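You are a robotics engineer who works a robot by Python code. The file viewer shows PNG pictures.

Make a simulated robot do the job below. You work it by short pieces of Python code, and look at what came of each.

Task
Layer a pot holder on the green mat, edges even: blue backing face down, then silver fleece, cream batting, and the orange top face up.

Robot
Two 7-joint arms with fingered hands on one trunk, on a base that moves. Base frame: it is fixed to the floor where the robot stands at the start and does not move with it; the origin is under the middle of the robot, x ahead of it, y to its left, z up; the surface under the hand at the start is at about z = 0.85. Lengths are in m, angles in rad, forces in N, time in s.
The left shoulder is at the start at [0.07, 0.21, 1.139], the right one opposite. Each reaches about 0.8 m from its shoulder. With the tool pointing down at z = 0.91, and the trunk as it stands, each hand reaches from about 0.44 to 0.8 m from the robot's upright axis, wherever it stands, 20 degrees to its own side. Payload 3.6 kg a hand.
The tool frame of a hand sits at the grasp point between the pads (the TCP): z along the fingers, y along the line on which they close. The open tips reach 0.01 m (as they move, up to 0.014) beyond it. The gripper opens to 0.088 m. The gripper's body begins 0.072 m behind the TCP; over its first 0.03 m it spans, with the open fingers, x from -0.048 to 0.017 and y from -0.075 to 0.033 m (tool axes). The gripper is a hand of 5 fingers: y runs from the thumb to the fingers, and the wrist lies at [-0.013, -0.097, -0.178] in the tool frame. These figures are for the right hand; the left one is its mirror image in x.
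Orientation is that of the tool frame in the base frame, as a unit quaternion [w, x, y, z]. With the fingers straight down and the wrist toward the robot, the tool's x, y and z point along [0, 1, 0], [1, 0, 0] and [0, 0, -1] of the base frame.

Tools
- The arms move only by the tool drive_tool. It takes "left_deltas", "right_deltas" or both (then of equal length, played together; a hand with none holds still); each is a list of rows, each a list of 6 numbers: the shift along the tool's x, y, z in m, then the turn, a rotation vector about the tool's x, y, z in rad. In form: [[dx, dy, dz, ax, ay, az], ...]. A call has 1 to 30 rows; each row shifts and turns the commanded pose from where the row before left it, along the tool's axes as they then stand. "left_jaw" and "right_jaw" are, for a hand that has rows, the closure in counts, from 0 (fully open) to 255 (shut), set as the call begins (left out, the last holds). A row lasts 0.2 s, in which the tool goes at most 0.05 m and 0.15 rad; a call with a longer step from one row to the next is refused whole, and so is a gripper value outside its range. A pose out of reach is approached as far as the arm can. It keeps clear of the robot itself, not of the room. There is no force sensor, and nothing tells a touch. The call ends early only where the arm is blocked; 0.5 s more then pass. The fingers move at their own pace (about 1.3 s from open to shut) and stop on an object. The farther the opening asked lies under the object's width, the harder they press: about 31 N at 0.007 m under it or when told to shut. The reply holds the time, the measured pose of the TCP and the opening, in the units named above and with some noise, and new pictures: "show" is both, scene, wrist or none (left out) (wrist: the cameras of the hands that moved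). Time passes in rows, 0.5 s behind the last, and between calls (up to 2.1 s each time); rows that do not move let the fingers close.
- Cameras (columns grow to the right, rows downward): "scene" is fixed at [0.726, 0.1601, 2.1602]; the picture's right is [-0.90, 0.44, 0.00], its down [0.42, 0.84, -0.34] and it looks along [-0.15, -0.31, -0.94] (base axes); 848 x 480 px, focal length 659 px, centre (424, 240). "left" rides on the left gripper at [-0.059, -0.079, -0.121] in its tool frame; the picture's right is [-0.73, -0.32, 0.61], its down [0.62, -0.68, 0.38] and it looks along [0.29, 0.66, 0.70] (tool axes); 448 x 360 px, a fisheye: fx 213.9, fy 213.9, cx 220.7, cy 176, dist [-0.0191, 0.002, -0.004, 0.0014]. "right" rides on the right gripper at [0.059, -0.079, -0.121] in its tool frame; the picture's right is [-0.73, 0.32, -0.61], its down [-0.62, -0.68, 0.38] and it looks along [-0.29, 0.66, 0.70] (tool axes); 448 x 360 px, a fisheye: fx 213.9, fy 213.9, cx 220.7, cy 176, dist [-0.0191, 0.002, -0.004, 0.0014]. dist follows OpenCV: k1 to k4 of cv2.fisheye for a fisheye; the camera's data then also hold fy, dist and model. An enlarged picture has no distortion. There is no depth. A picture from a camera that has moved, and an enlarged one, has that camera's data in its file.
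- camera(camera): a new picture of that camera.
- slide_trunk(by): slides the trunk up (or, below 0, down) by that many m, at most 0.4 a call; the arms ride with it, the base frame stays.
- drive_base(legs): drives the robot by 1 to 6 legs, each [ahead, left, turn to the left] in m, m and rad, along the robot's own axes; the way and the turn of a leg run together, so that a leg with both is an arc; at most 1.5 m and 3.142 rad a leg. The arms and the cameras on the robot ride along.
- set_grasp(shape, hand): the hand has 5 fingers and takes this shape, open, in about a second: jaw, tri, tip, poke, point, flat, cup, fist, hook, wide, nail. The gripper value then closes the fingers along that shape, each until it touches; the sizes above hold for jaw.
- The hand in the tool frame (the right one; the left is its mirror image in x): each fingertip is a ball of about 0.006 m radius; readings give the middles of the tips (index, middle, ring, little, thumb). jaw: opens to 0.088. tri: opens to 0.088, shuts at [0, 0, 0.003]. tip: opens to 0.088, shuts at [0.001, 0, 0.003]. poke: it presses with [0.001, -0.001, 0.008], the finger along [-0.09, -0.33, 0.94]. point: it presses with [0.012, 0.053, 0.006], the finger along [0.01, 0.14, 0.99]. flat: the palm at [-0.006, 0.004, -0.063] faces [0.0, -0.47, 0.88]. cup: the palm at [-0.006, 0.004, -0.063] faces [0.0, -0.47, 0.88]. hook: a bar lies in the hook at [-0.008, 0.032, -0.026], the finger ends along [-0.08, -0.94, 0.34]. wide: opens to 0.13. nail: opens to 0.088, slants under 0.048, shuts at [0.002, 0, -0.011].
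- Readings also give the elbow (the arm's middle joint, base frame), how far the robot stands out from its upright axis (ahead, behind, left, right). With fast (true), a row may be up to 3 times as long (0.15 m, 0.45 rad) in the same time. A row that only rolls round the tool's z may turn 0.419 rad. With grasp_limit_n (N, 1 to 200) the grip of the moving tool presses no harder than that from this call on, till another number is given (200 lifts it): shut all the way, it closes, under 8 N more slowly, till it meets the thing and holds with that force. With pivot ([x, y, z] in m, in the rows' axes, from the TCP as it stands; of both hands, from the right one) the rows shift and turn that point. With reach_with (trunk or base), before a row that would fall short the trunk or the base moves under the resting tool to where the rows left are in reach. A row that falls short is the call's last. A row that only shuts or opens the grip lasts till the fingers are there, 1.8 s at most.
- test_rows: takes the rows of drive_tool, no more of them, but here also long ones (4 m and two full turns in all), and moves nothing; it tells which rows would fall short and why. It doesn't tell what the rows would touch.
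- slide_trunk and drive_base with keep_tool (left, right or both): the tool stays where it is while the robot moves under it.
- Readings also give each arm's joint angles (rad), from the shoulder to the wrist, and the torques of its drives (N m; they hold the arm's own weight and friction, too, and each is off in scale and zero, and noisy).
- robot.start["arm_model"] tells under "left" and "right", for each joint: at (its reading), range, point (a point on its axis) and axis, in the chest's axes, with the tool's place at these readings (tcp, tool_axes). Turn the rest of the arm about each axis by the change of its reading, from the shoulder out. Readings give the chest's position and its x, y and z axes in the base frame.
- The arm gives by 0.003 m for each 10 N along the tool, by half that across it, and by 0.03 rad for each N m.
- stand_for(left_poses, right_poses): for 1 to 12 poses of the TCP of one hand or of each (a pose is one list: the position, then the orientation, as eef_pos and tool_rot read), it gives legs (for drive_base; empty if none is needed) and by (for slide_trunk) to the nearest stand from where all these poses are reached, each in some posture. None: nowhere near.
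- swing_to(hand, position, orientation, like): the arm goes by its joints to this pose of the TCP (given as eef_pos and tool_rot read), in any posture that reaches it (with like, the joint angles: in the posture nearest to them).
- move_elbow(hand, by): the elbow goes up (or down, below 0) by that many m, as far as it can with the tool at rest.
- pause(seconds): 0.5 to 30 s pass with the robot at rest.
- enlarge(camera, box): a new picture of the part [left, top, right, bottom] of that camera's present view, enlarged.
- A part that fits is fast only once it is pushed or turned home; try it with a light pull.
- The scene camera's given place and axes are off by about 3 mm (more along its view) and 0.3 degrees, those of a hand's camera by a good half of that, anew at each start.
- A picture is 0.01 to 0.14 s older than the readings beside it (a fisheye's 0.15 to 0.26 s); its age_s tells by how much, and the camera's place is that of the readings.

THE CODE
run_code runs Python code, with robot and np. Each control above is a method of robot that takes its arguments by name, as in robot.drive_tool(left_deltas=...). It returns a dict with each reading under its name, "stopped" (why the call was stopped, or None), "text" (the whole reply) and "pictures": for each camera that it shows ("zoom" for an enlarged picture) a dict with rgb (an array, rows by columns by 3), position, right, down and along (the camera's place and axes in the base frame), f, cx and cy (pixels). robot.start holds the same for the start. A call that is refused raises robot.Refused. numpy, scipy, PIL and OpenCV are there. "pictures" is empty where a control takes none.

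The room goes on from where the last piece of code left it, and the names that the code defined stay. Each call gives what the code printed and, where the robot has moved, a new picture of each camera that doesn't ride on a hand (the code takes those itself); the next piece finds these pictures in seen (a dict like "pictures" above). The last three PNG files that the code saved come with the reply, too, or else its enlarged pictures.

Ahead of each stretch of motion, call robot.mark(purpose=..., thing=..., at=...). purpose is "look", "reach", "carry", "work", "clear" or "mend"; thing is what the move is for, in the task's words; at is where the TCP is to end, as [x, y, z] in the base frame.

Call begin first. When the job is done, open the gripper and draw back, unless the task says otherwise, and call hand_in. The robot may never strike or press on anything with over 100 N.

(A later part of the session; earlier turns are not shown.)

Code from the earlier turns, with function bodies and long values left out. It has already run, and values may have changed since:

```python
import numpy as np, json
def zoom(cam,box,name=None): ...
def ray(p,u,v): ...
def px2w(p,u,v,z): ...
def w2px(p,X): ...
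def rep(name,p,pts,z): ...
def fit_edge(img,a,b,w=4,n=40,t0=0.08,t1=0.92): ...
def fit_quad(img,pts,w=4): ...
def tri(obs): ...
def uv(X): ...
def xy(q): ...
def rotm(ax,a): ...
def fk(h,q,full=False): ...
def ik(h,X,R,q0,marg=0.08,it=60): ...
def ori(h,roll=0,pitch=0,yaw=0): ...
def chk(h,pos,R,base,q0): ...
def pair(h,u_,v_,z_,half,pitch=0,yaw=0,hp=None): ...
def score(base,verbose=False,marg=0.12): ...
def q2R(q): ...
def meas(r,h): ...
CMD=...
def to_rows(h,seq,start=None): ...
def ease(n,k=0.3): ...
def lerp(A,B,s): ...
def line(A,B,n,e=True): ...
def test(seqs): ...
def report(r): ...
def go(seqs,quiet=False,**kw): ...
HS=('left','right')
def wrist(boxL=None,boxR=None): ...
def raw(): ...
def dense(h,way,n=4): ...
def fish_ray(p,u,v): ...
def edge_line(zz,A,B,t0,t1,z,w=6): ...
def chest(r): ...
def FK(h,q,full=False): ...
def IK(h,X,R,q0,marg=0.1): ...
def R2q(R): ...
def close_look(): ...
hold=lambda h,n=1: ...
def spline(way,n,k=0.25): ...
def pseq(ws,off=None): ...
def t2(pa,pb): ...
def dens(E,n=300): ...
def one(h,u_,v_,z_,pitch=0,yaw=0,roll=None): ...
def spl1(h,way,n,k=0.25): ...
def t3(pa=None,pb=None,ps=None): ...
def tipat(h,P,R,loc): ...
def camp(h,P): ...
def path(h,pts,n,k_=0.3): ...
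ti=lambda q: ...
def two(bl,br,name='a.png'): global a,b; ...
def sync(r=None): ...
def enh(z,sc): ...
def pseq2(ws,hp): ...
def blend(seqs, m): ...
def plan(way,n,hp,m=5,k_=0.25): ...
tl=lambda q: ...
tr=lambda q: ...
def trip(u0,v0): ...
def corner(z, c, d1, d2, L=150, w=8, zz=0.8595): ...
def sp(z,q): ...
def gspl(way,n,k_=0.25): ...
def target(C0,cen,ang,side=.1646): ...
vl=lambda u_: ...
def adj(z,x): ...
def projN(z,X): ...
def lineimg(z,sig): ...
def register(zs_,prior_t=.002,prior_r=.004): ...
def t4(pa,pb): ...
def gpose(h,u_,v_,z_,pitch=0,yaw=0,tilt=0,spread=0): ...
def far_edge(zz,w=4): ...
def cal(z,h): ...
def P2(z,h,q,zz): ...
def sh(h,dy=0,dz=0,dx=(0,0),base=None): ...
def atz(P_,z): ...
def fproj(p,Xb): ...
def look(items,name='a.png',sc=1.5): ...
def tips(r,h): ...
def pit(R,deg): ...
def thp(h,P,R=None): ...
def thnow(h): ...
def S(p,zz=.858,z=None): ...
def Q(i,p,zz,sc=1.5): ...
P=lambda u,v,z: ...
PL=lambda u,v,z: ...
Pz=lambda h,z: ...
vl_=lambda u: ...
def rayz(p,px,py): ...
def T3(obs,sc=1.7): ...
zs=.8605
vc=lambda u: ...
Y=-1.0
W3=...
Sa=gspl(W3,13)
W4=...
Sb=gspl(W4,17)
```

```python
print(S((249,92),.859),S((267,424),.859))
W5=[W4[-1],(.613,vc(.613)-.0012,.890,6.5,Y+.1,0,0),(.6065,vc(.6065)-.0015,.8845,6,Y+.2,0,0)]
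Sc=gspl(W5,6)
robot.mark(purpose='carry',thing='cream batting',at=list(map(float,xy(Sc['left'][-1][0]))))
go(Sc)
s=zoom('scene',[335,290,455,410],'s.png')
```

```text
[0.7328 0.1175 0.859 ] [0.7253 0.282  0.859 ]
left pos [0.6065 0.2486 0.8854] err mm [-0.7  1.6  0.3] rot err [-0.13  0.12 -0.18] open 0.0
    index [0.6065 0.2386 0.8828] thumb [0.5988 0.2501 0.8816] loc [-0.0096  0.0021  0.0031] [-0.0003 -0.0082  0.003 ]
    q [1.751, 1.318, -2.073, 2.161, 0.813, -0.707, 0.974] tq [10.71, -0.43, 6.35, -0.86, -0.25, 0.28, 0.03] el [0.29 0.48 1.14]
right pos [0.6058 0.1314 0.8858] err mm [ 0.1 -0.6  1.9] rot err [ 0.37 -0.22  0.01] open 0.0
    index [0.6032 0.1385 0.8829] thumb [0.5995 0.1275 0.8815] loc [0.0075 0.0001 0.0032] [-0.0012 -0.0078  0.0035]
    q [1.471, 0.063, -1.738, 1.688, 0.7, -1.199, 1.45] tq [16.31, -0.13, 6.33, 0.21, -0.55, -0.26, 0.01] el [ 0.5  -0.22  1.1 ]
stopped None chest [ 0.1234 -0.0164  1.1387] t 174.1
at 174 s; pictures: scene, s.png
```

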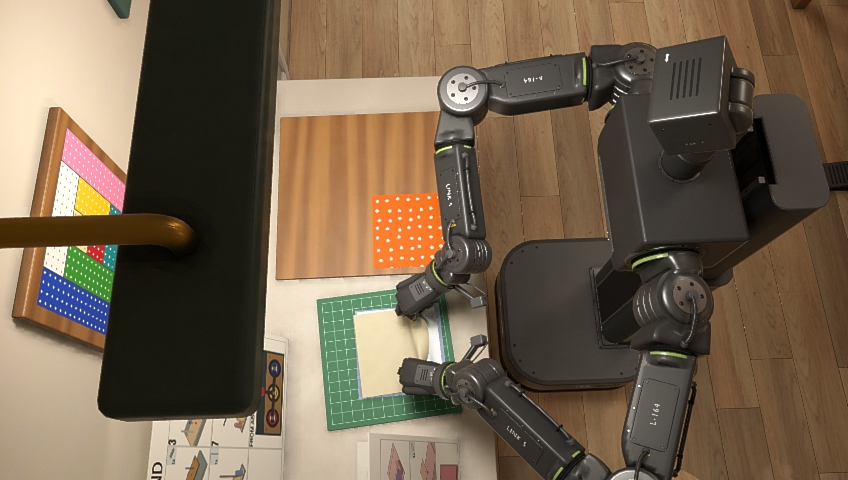

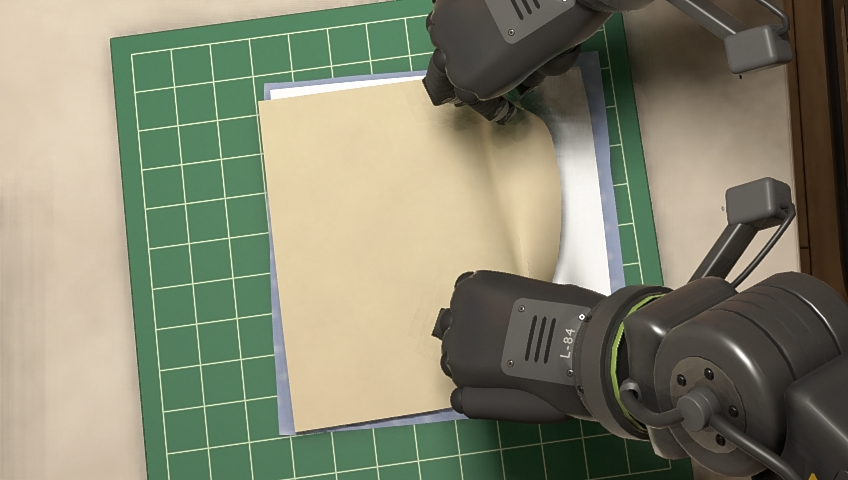

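```python
print(S((258,101),.8605),S((296,431),.8605),S((420,76),.8605),S((452,408),.8605))
A=CMD['right']; B=(A[0]+[-.0058,.0003,0],A[1])
robot.mark(purpose='carry',thing='cream batting',at=list(map(float,xy(B[0]))))
go({'right':line(A,B,4)})
s=zoom('scene',[335,290,455,410],'s.png')
```

```text
[0.7282 0.1227 0.8605] [0.7112 0.2862 0.8605] [0.6464 0.1134 0.8605] [0.6357 0.2786 0.8605]
left pos [0.6066 0.2485 0.8854] err mm [-0.7  1.5  0.3] rot err [-0.14  0.29 -0.19] open 0.0
    index [0.6065 0.2385 0.8828] thumb [0.5988 0.25   0.8816] loc [-0.0096  0.0021  0.0031] [-0.0003 -0.0082  0.003 ]
    q [1.751, 1.318, -2.073, 2.161, 0.815, -0.707, 0.974] tq [11.44, -0.62, 6.69, -0.96, -0.31, 0.28, 0.05] el [0.29 0.48 1.14]
right pos [0.6013 0.1316 0.8859] err mm [ 1.3 -0.7  2. ] rot err [ 0.37 -0.22  0.01] open 0.0
    index [0.5982 0.1405 0.8828] thumb [0.5949 0.1277 0.8816] loc [0.0093 0.0004 0.0035] [-0.0012 -0.0078  0.0035]
    q [1.468, 0.065, -1.738, 1.709, 0.691, -1.215, 1.464] tq [16.16, -0.5, 6.47, 0.28, -0.48, -0.24, 0.03] el [ 0.5  -0.22  1.1 ]
stopped None chest [ 0.1234 -0.0164  1.1387] t 175.3
at 175 s; pictures: scene, s.png
```

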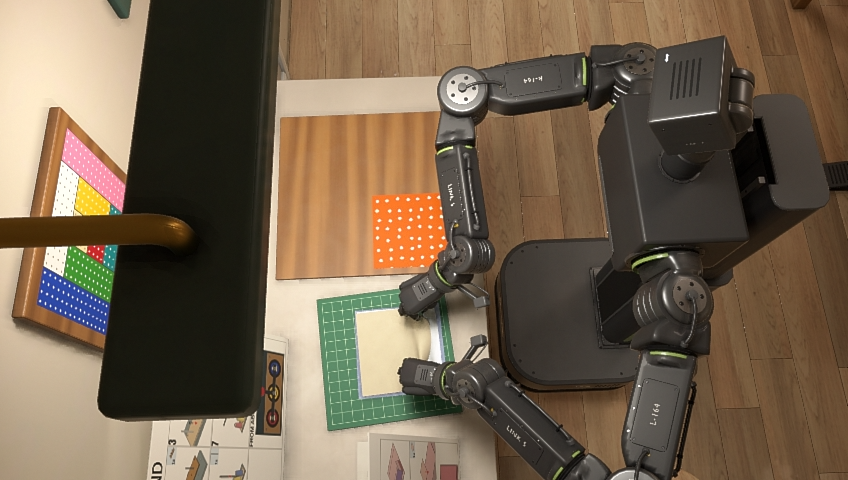

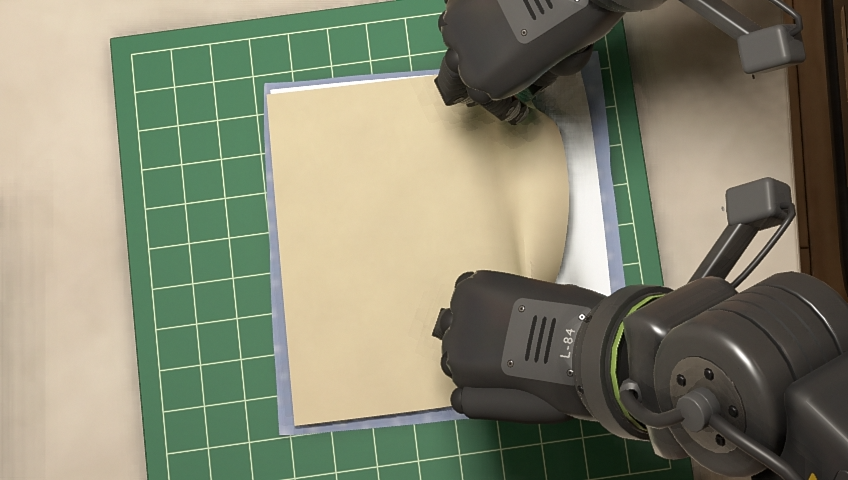

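```python
print(S((267,95),.8605),S((295,425),.8605))
SEQ={}
for h,du in (('left',-.004),('right',-.006)):
    A=CMD[h]; SEQ[h]=line(A,(A[0]+[du,0,.002],A[1]),4)
robot.mark(purpose='clear',thing='cream batting',at=list(map(float,xy(SEQ['left'][-1][0]))))
go(SEQ,left_jaw=150,right_jaw=150)
s=zoom('scene',[335,290,455,410],'s.png')
Z=look([('right',(.585,.262,.866),45),('left',(.585,.262,.866),55),('left',(.59,.125,.866),45),('right',(.59,.125,.866),55)])
```

```text
[0.7236 0.1198 0.8605] [0.7117 0.2833 0.8605]
left pos [0.6031 0.2496 0.8871] err mm [-0.2  2.6 -0. ] rot err [-0.22  0.2  -0.19] open 0.0363
    index [0.6248 0.2375 0.8866] thumb [0.5786 0.2557 0.881 ] loc [-0.0063  0.0239  0.0031] [ 0.0001 -0.0257  0.0036]
    q [1.754, 1.332, -2.072, 2.176, 0.815, -0.714, 0.969] tq [10.24, -1.07, 6.59, -0.07, -0.31, 0.52, 0.14] el [0.29 0.49 1.14]
right pos [0.5941 0.1306 0.8881] err mm [ 0.2 -1.7  2.2] rot err [ 0.37 -0.22  0.01] open 0.0368
    index [0.6134 0.1479 0.8885] thumb [0.5719 0.1206 0.8837] loc [0.0082 0.0244 0.0023] [-0.0005 -0.0247  0.0019]
    q [1.471, 0.068, -1.735, 1.735, 0.691, -1.236, 1.477] tq [16.85, 0.05, 6.91, 0.32, -0.47, -0.01, 0.0] el [ 0.5  -0.22  1.1 ]
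stopped None chest [ 0.1233 -0.0165  1.1387] t 176.4
at 176 s; pictures: scene, s.png, a.png
```

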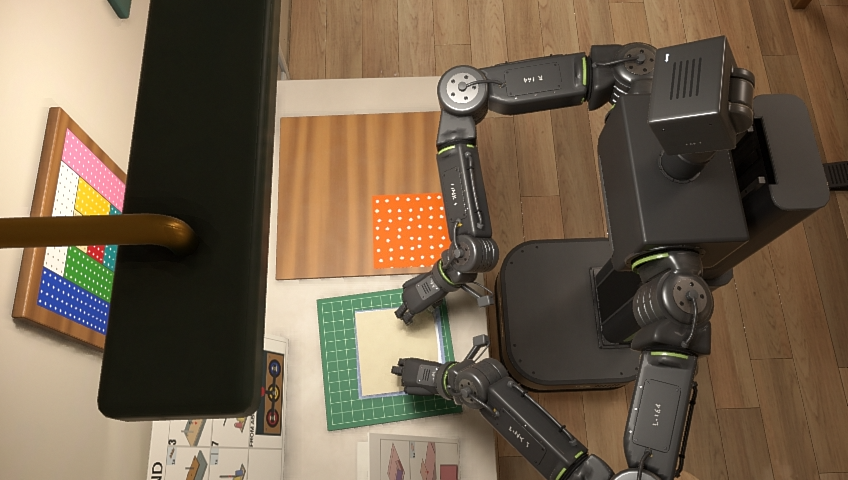

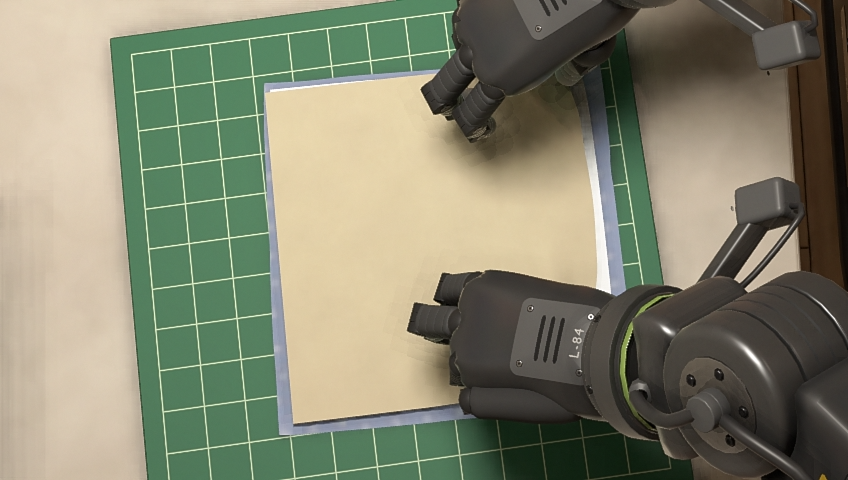

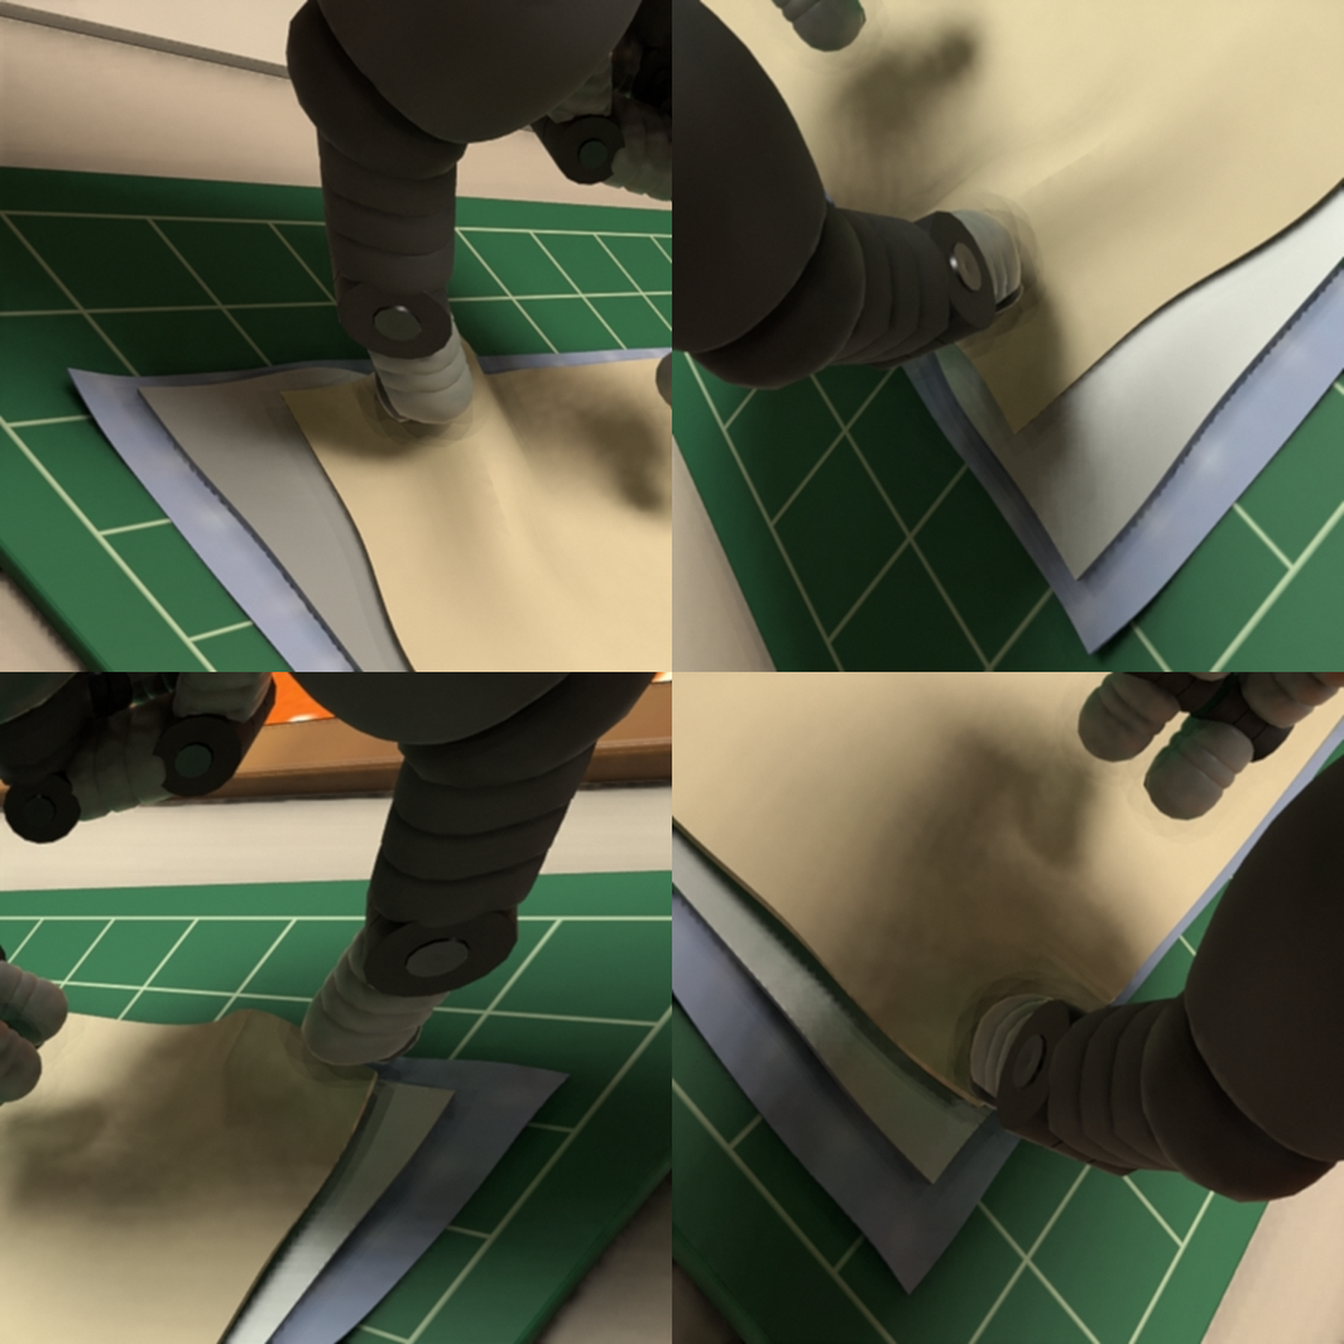

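```python
print('cFR',S((265,92),.8605),'cFL',S((293,423),.8605))
sc=1.5
print('cNL',T3([(0,(280,392)),(1,(1016,433))],sc),Q(0,(280,392),.863),Q(1,(1016,433),.863))
print('sNL',T3([(0,(138,390)),(1,(1078,578))],sc),Q(0,(138,390),.858),Q(1,(1078,578),.858))
print('bNL',T3([(0,(68,368)),(1,(1090,653))],sc))
print('cNR',T3([(2,(375,1072)),(3,(996,1108))],sc),Q(2,(375,1072),.864),Q(3,(996,1108),.864))
print('sNR',T3([(2,(453,1091)),(3,(932,1182))],sc),Q(2,(453,1091),.858),Q(3,(932,1182),.858))
print('bNR',T3([(2,(570,1075)),(3,(910,1293))],sc))
print('c near edge L',Q(0,(340,500),.863),Q(0,(412,668),.861),Q(1,(1170,300),.863),Q(1,(1340,185),.861))
print('c near edge R',Q(2,(325,1180),.863),Q(2,(222,1340),.861),Q(3,(880,1030),.863),Q(3,(675,820),.861))
for nm,p in [('a',(572,90)),('b',(585,165)),('c',(597,250)),('d',(597,288))]: print(S(p,.861))
```

```text
cFR [0.7246 0.1182 0.8605] cFL [0.7126 0.2823 0.8605]
cNL (array([0.5691, 0.2736, 0.8581]), [0.4, 0.4]) [0.566  0.2692 0.863 ] [0.5673 0.2717 0.863 ]
sNL (array([0.5518, 0.2789, 0.8534]), [0.5, 0.5]) [0.5493 0.2748 0.858 ] [0.5507 0.277  0.858 ]
bNL (array([0.5444, 0.2823, 0.8547]), [0.4, 0.4])
cNR (array([0.5791, 0.1114, 0.8542]), [0.5, 0.5]) [0.5735 0.1187 0.864 ] [0.5736 0.1136 0.864 ]
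sNR (array([0.5681, 0.1094, 0.8499]), [0.4, 0.4]) [0.565  0.1149 0.858 ] [0.5634 0.1115 0.858 ]
bNR (array([0.5578, 0.1006, 0.8476]), [0.2, 0.2])
c near edge L [0.5639 0.2467 0.863 ] [0.5588 0.2153 0.861 ] [0.5646 0.2429 0.863 ] [0.56   0.2162 0.861 ]
c near edge R [0.5677 0.1387 0.863 ] [0.5628 0.1691 0.861 ] [0.5668 0.1318 0.863 ] [0.561  0.1699 0.861 ]
[0.57   0.1242 0.861 ]
[0.5654 0.1627 0.861 ]
[0.5617 0.2054 0.861 ]
[0.5626 0.2241 0.861 ]
at 176 s; pictures: none, as the robot has not moved
```

```python
TH={h:np.array([0,-.0252,.0026]) for h in HS}
RT={h:CMD[h][1] for h in HS}
BI={'left':np.array([0,.0012,.0003]),'right':np.array([0,-.0012,.0022])}
PT=lambda h,u,v,z: thp(h,np.array([u,v,z])-BI[h])
L=[PT('left',.5750,.260,.8795),PT('left',.5732,.2625,.8745),PT('left',.5730,.263,.8695),PT('left',.5730,.263,.8670),PT('left',.5730,.263,.8668)]
L+=line(L[-1],PT('left',.5645,.2645,.8668),4)
Rr=[PT('right',.5770,.1225,.883),PT('right',.5795,.1235,.877),PT('right',.5797,.1235,.8705),PT('right',.5797,.1235,.8674),PT('right',.5797,.1235,.8672)]
Rr+=line(Rr[-1],PT('right',.5722,.1210,.8672),4)
SEQ={'left':L,'right':Rr}
robot.mark(purpose='work',thing='cream batting',at=list(map(float,xy(SEQ['left'][-1][0]))))
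go(SEQ)
s=zoom('scene',[335,290,455,410],'s.png')
Z=look([('right',(.575,.262,.866),45),('left',(.575,.262,.866),55),('left',(.585,.125,.866),45),('right',(.585,.125,.866),55)])
```

```text
left pos [0.5891 0.258  0.8731] err mm [0.5 0.5 1.4] rot err [-0.22  0.2  -0.19] open 0.0366
    index [0.6109 0.2459 0.8726] thumb [0.567  0.2638 0.8693] loc [-0.0063  0.0239  0.0031] [ 0.0004 -0.0231  0.0015]
    q [1.705, 1.382, -2.084, 2.196, 0.745, -0.679, 0.979] tq [9.16, -1.37, 6.12, -0.21, -0.25, 0.42, 0.14] el [0.28 0.49 1.14]
right pos [0.5948 0.1312 0.8725] err mm [-0.3 -0.7  2.5] rot err [ 0.37 -0.22  0.01] open 0.0365
    index [0.614  0.1485 0.8729] thumb [0.5733 0.1217 0.8686] loc [0.0082 0.0244 0.0023] [-0.0003 -0.0237  0.0015]
    q [1.44, 0.061, -1.763, 1.712, 0.651, -1.21, 1.489] tq [16.52, -0.41, 6.68, 0.42, -0.44, -0.05, 0.01] el [ 0.5  -0.22  1.09]
stopped None chest [ 0.1246 -0.0157  1.1411] t 178.6
at 179 s; pictures: scene, s.png, a.png
```

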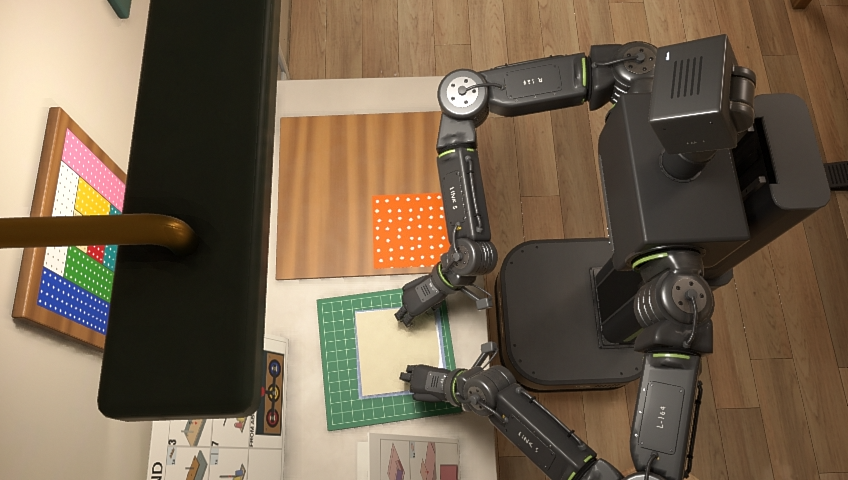

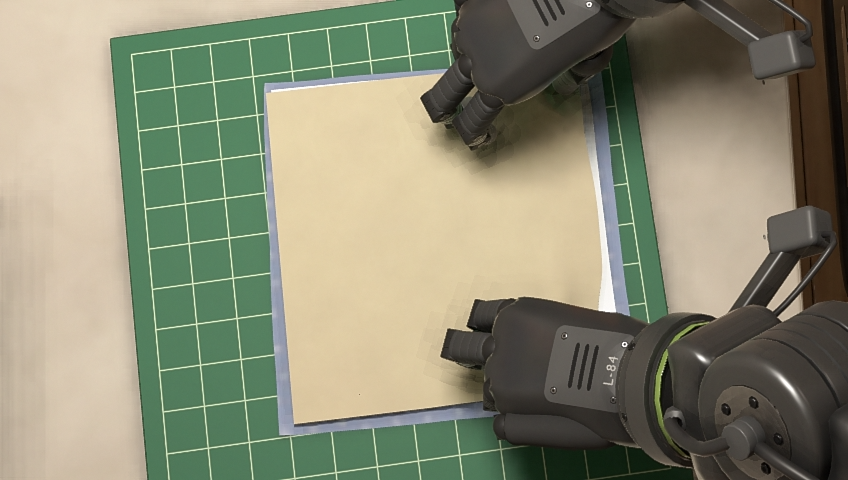

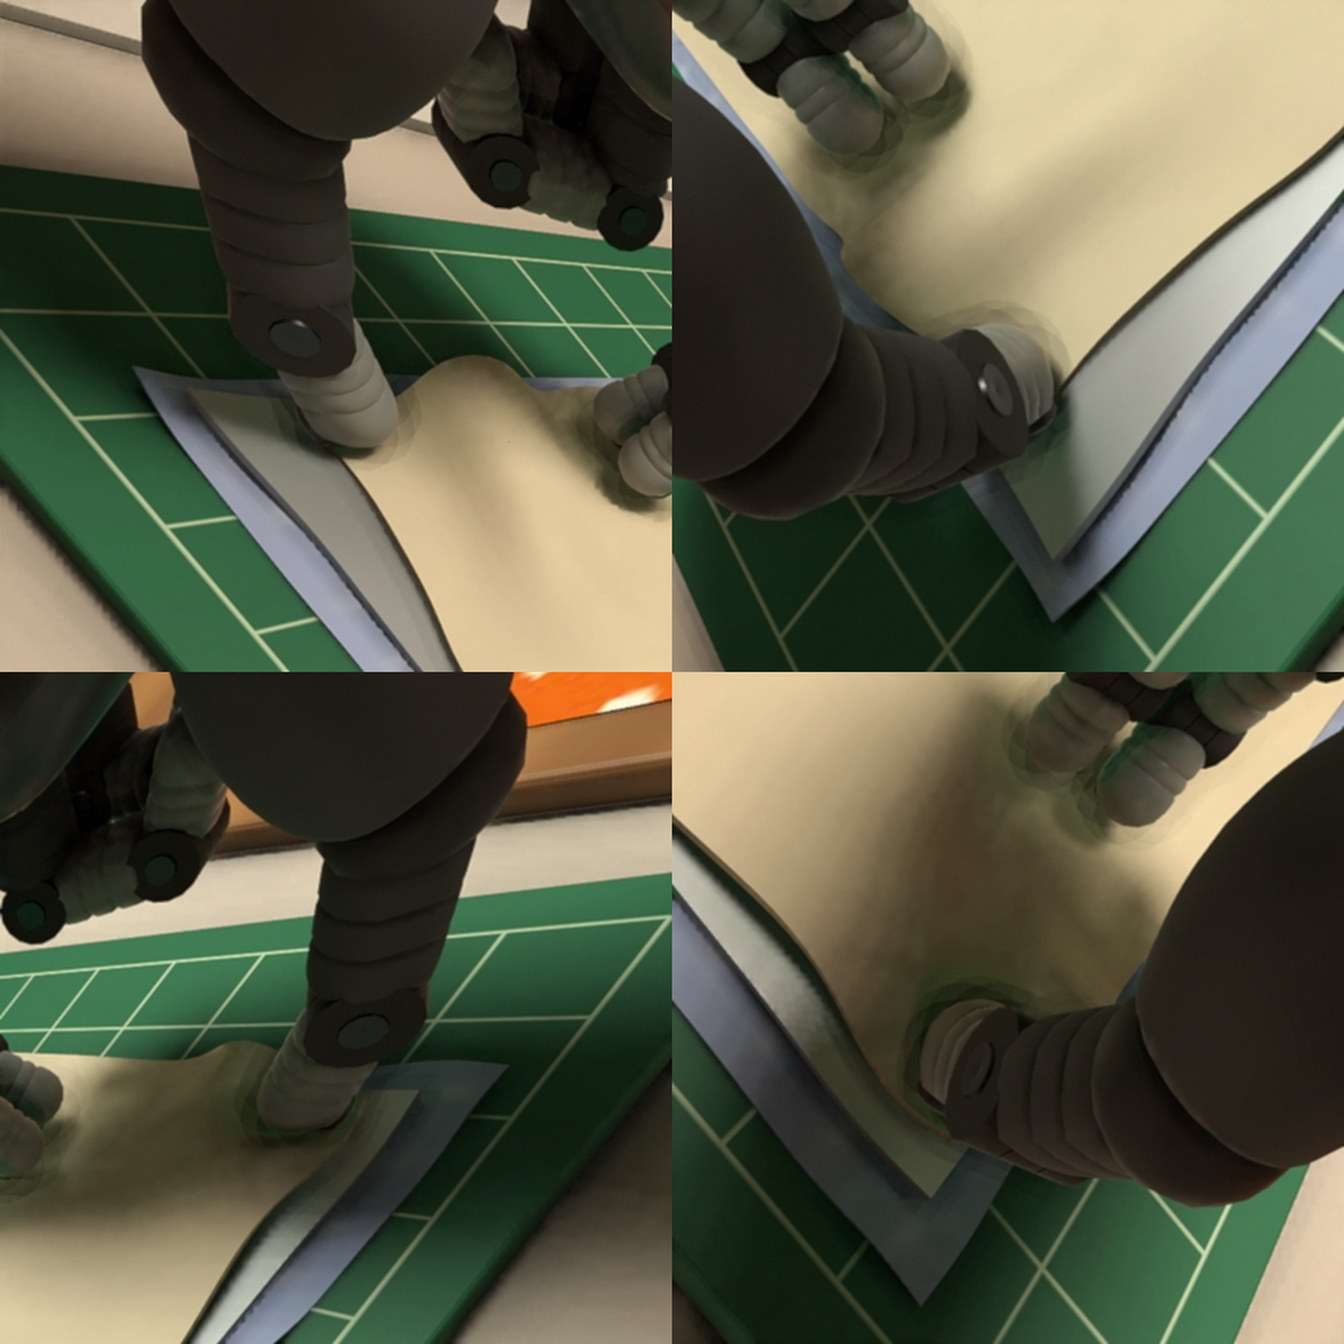

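```python
print('cFR',S((266,93),.8605),'cFL',S((294,423),.8605))
print('sNL',Q(0,(187,390),.859),Q(1,(1057,560),.859))
print('bNL',Q(0,(134,367),.858),Q(1,(1056,622),.858))
print('c near edge L',Q(0,(345,462),.861),Q(0,(400,545),.862),Q(0,(458,668),.861),Q(1,(1065,383),.861),Q(1,(1340,140),.861))
print('cNR',Q(2,(362,1092),.861),Q(3,(950,1140),.861))
print('sNR',Q(2,(418,1092),.858),Q(3,(930,1198),.858))
print('bNR',Q(2,(508,1065),.856),Q(3,(921,1305),.856))
print('c near edge R',Q(2,(330,1160),.862),Q(2,(265,1210),.866),Q(2,(185,1340),.861))
for nm,p in [('a',(582,105)),('b',(588,165)),('c',(601,250)),('d',(598,308))]: print(S(p,.861))
```

```text
cFR [0.7241 0.1187 0.8605] cFL [0.7122 0.2823 0.8605]
sNL [0.5461 0.2738 0.859 ] [0.5481 0.277  0.859 ]
bNL [0.5419 0.279  0.858 ] [0.5437 0.2816 0.858 ]
c near edge L [0.5598 0.2573 0.861 ] [0.5589 0.2394 0.862 ] [0.5557 0.216  0.861 ] [0.5618 0.2627 0.861 ] [0.5573 0.2178 0.861 ]
cNR [0.5689 0.1188 0.861 ] [0.5655 0.1158 0.861 ]
sNR [0.563 0.115 0.858] [0.5608 0.112  0.858 ]
bNR [0.5559 0.1064 0.856 ] [0.5536 0.1039 0.856 ]
c near edge R [0.5639 0.1335 0.862 ] [0.564  0.1479 0.866 ] [0.5614 0.1715 0.861 ]
[0.5654 0.1322 0.861 ]
[0.5639 0.1628 0.861 ]
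[0.5597 0.2055 0.861 ]
[0.5627 0.2339 0.861 ]
at 179 s; pictures: none, as the robot has not moved
```

```python
SEQ={}
for h,d in (('left',(-.0070,.0015,.0005)),('right',(-.0062,-.0025,0))):
    A=CMD[h]; SEQ[h]=line(A,(A[0]+d,A[1]),4)
robot.mark(purpose='work',thing='cream batting',at=list(map(float,xy(SEQ['left'][-1][0]))))
go(SEQ)
s=zoom('scene',[335,290,455,410],'s.png')
Z=look([('right',(.575,.262,.866),45),('left',(.575,.262,.866),55),('left',(.585,.125,.866),45),('right',(.585,.125,.866),55)])
```

```text
left pos [0.5816 0.2614 0.8712] err mm [-0.   2.5 -1. ] rot err [-0.22  0.2  -0.19] open 0.0371
    index [0.6034 0.2494 0.8707] thumb [0.5575 0.2675 0.8663] loc [-0.0063  0.0239  0.0031] [ 0.0001 -0.0252  0.0024]
    q [1.7, 1.408, -2.084, 2.218, 0.735, -0.682, 0.976] tq [10.31, -0.4, 6.65, 0.34, -0.11, 0.42, 0.07] el [0.27 0.49 1.14]
right pos [0.5898 0.1283 0.8717] err mm [ 1.  -1.2  1.7] rot err [ 0.37 -0.22  0.01] open 0.0366
    index [0.609  0.1456 0.8721] thumb [0.5684 0.1188 0.8678] loc [0.0082 0.0244 0.0023] [-0.0003 -0.0237  0.0015]
    q [1.436, 0.07, -1.763, 1.74, 0.642, -1.227, 1.503] tq [15.76, -0.31, 6.68, 0.59, -0.49, -0.08, 0.04] el [ 0.5  -0.22  1.09]
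stopped None chest [ 0.1246 -0.0157  1.1411] t 179.8
at 180 s; pictures: scene, s.png, a.png
```

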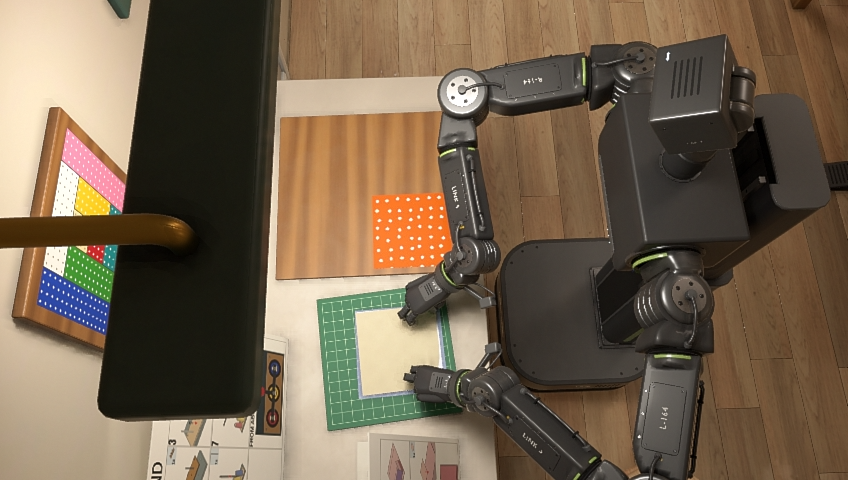

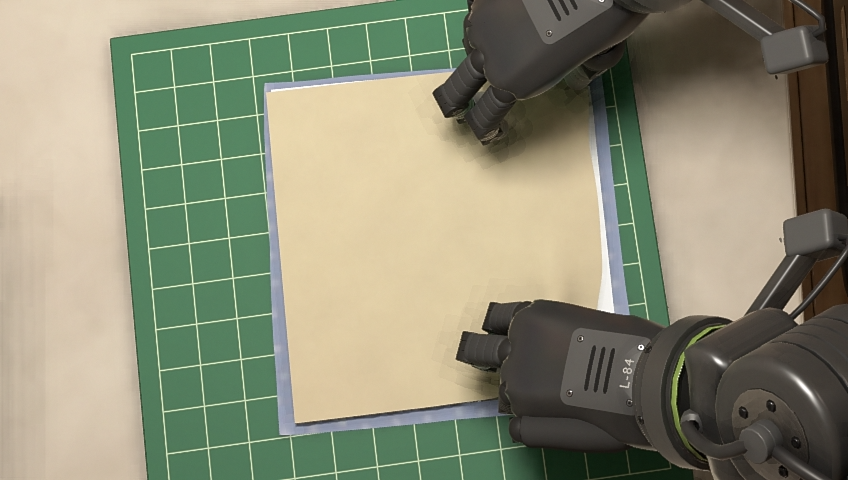

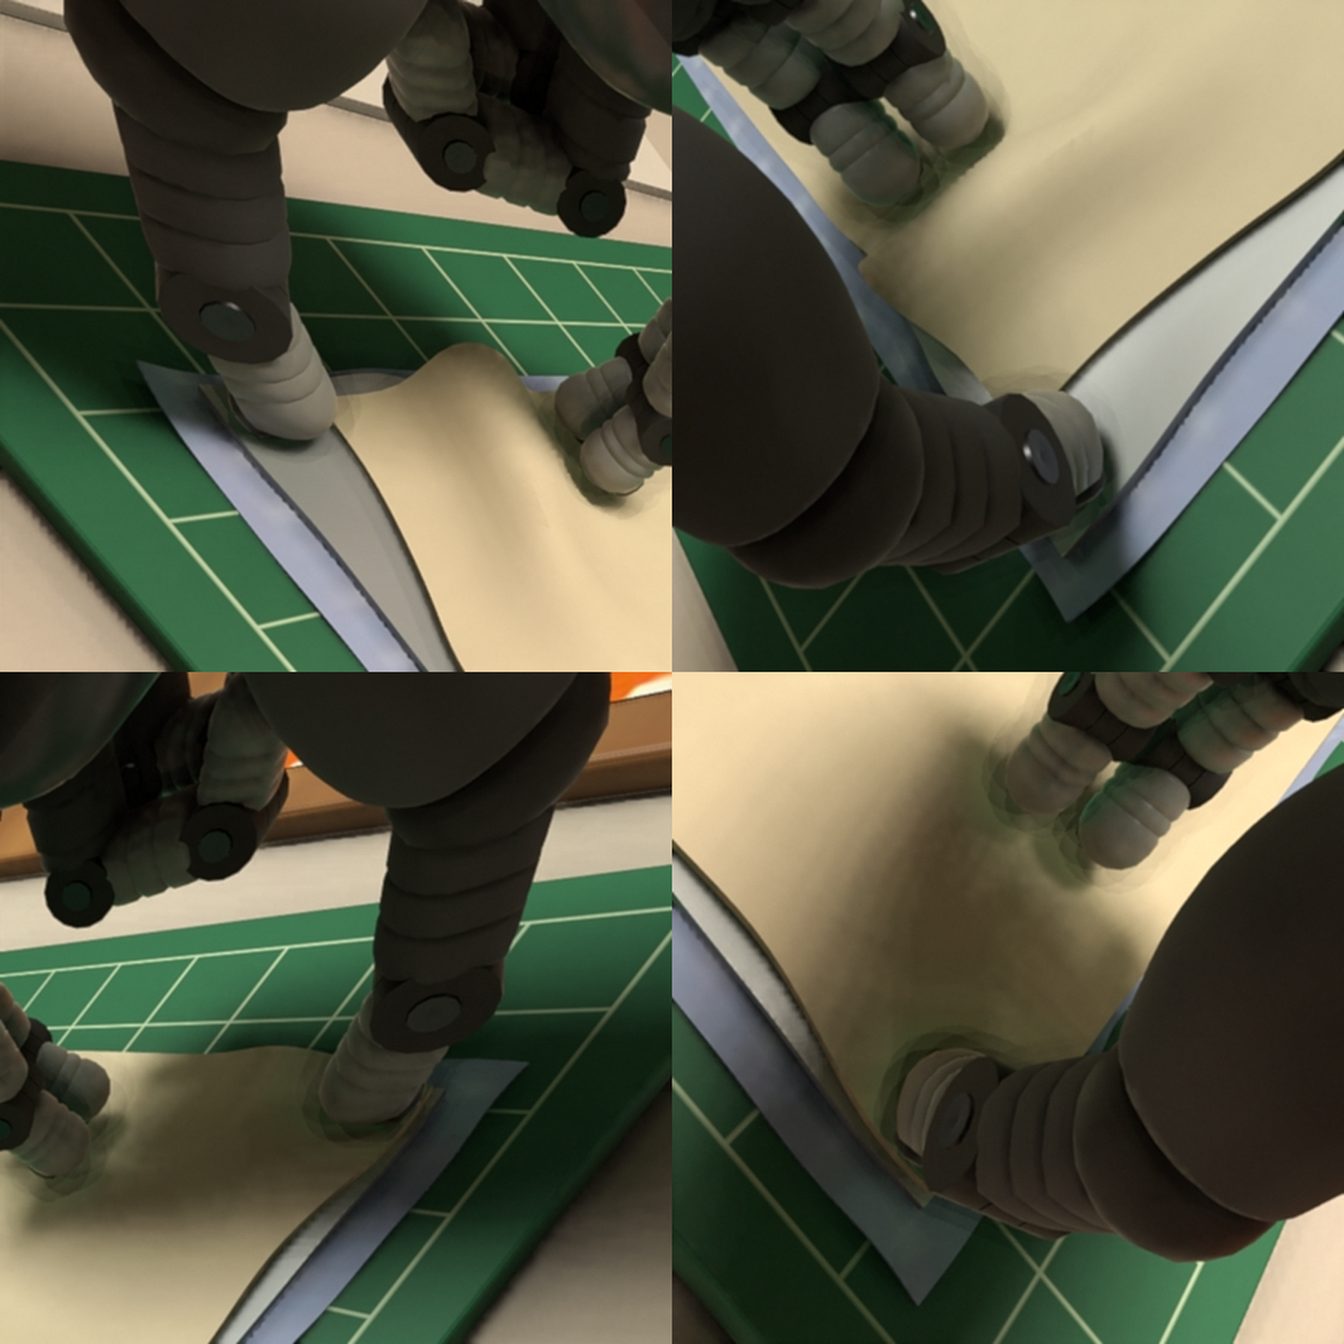

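```python
print('c near edge L',Q(0,(340,435),.861),Q(0,(400,540),.862),Q(1,(1065,388),.861),'left edge',Q(0,(370,392),.862),Q(1,(985,395),.862),Q(1,(865,262),.871),Q(0,(470,343),.871))
print('sNL',Q(0,(200,385),.859),Q(1,(1063,553),.859))
BI['left']=np.array([0,.0018,-.0003])
L=[PT('left',.5572,.2665,.872),PT('left',.561,.264,.881),PT('left',.570,.2605,.8835),PT('left',.5755,.259,.879),PT('left',.5758,.259,.872),PT('left',.5755,.259,.8678),PT('left',.5750,.259,.8670)]
L+=line(L[-1],PT('left',.5625,.2615,.8668),6)
robot.mark(purpose='work',thing='cream batting',at=list(map(float,xy(L[-1][0]))))
go({'left':L})
s=zoom('scene',[335,290,455,410],'s.png')
Z=look([('right',(.575,.262,.866),45),('left',(.575,.262,.866),55),('left',(.585,.125,.866),45),('right',(.585,.125,.866),55)])
```

```text
c near edge L [0.5612 0.2622 0.861 ] [0.5586 0.2395 0.862 ] [0.5623 0.2628 0.861 ] left edge [0.5703 0.2709 0.862 ] [0.5698 0.2718 0.862 ] [0.5937 0.2726 0.871 ] [0.5882 0.2744 0.871 ]
sNL [0.5471 0.274  0.859 ] [0.5485 0.2758 0.859 ]
left pos [0.5862 0.2547 0.873 ] err mm [-0.4  0.9  0.7] rot err [-0.22  0.2  -0.19] open 0.037
    index [0.608  0.2427 0.8725] thumb [0.5621 0.2607 0.8681] loc [-0.0063  0.0239  0.0031] [ 0.0001 -0.0252  0.0024]
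    q [1.676, 1.382, -2.053, 2.21, 0.731, -0.695, 0.993] tq [9.55, -0.2, 6.4, 0.09, -0.22, 0.39, 0.12] el [0.28 0.49 1.14]
right pos [0.5898 0.1283 0.8717] err mm [ 1.  -1.2  1.7] rot err [ 0.37 -0.22  0.01] open 0.0366
    index [0.609  0.1456 0.8721] thumb [0.5684 0.1188 0.8678] loc [0.0082 0.0244 0.0023] [-0.0003 -0.0237  0.0015]
    q [1.436, 0.07, -1.763, 1.738, 0.644, -1.227, 1.503] tq [16.23, -0.56, 6.69, 0.38, -0.5, -0.02, 0.04] el [ 0.5  -0.22  1.09]
stopped None chest [ 0.1246 -0.0157  1.1411] t 182.6
at 183 s; pictures: scene, s.png, a.png
```

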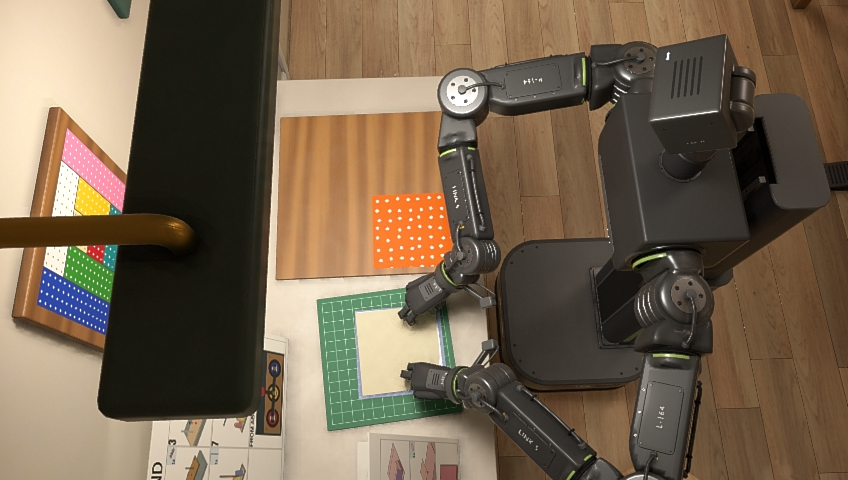

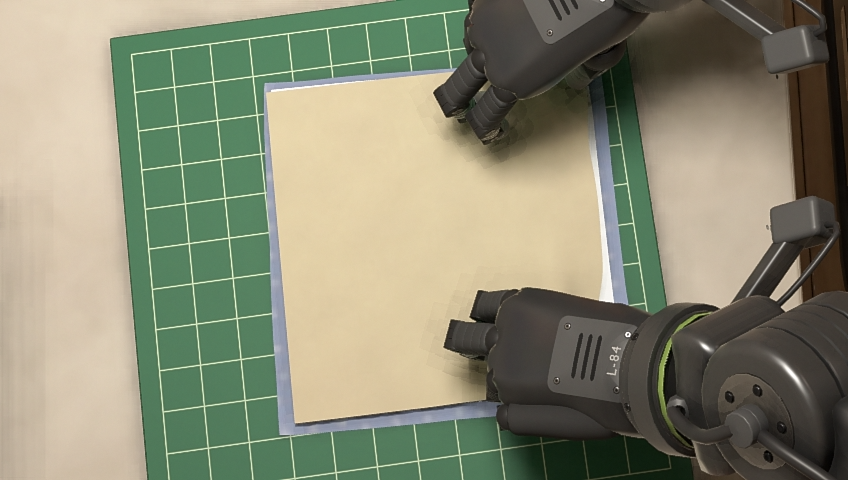

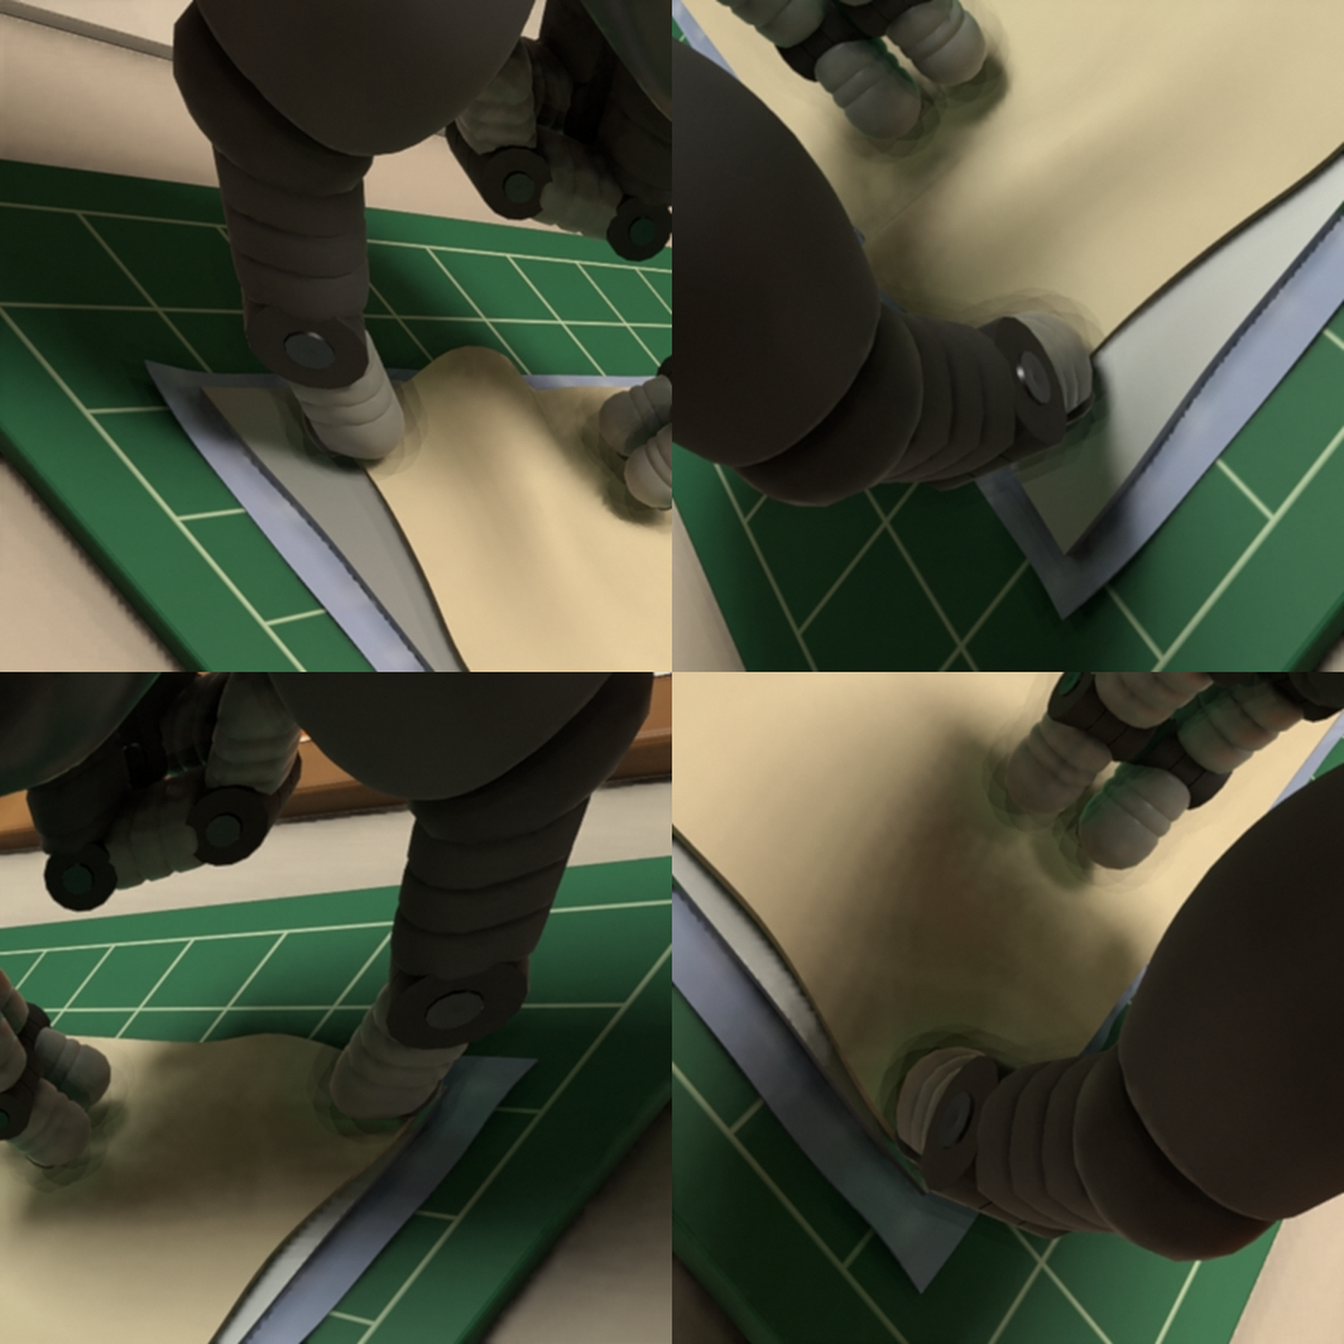

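```python
BI['left']=np.array([0,.0012,.0003])
L=[PT('left',.5622,.2610,.8745),PT('left',.567,.260,.881),PT('left',.574,.259,.8815),PT('left',.5765,.259,.876),PT('left',.5765,.259,.869),PT('left',.5762,.259,.8658),PT('left',.5760,.259,.8654)]
L+=line(L[-1],PT('left',.5620,.2615,.8654),7)
robot.mark(purpose='work',thing='cream batting',at=list(map(float,xy(L[-1][0]))))
go({'left':L})
s=zoom('scene',[335,290,455,410],'s.png')
Z=look([('right',(.575,.262,.866),45),('left',(.575,.262,.866),55),('left',(.585,.125,.866),45),('right',(.585,.125,.866),55)])
```

```text
left pos [0.5855 0.2541 0.8706] err mm [-0.6 -0.3  0.3] rot err [-0.14  0.29 -0.19] open 0.037
    index [0.6073 0.2421 0.8701] thumb [0.5617 0.2598 0.8669] loc [-0.0063  0.0239  0.0031] [-0.0002 -0.0248  0.0013]
    q [1.651, 1.386, -2.032, 2.21, 0.73, -0.695, 0.99] tq [7.48, 0.32, 4.83, 0.17, 0.03, 0.18, 0.07] el [0.28 0.49 1.14]
right pos [0.5899 0.1282 0.8718] err mm [ 1.  -1.3  1.8] rot err [ 0.37 -0.22  0.01] open 0.0372
    index [0.6091 0.1455 0.8722] thumb [0.5666 0.1188 0.8672] loc [0.0082 0.0244 0.0023] [ 0.0005 -0.0254  0.002 ]
    q [1.436, 0.07, -1.763, 1.738, 0.644, -1.227, 1.503] tq [16.16, -1.13, 6.65, 0.36, -0.51, -0.04, 0.04] el [ 0.5  -0.22  1.09]
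stopped None chest [ 0.1246 -0.0159  1.1412] t 185.7
at 186 s; pictures: scene, s.png, a.png
```

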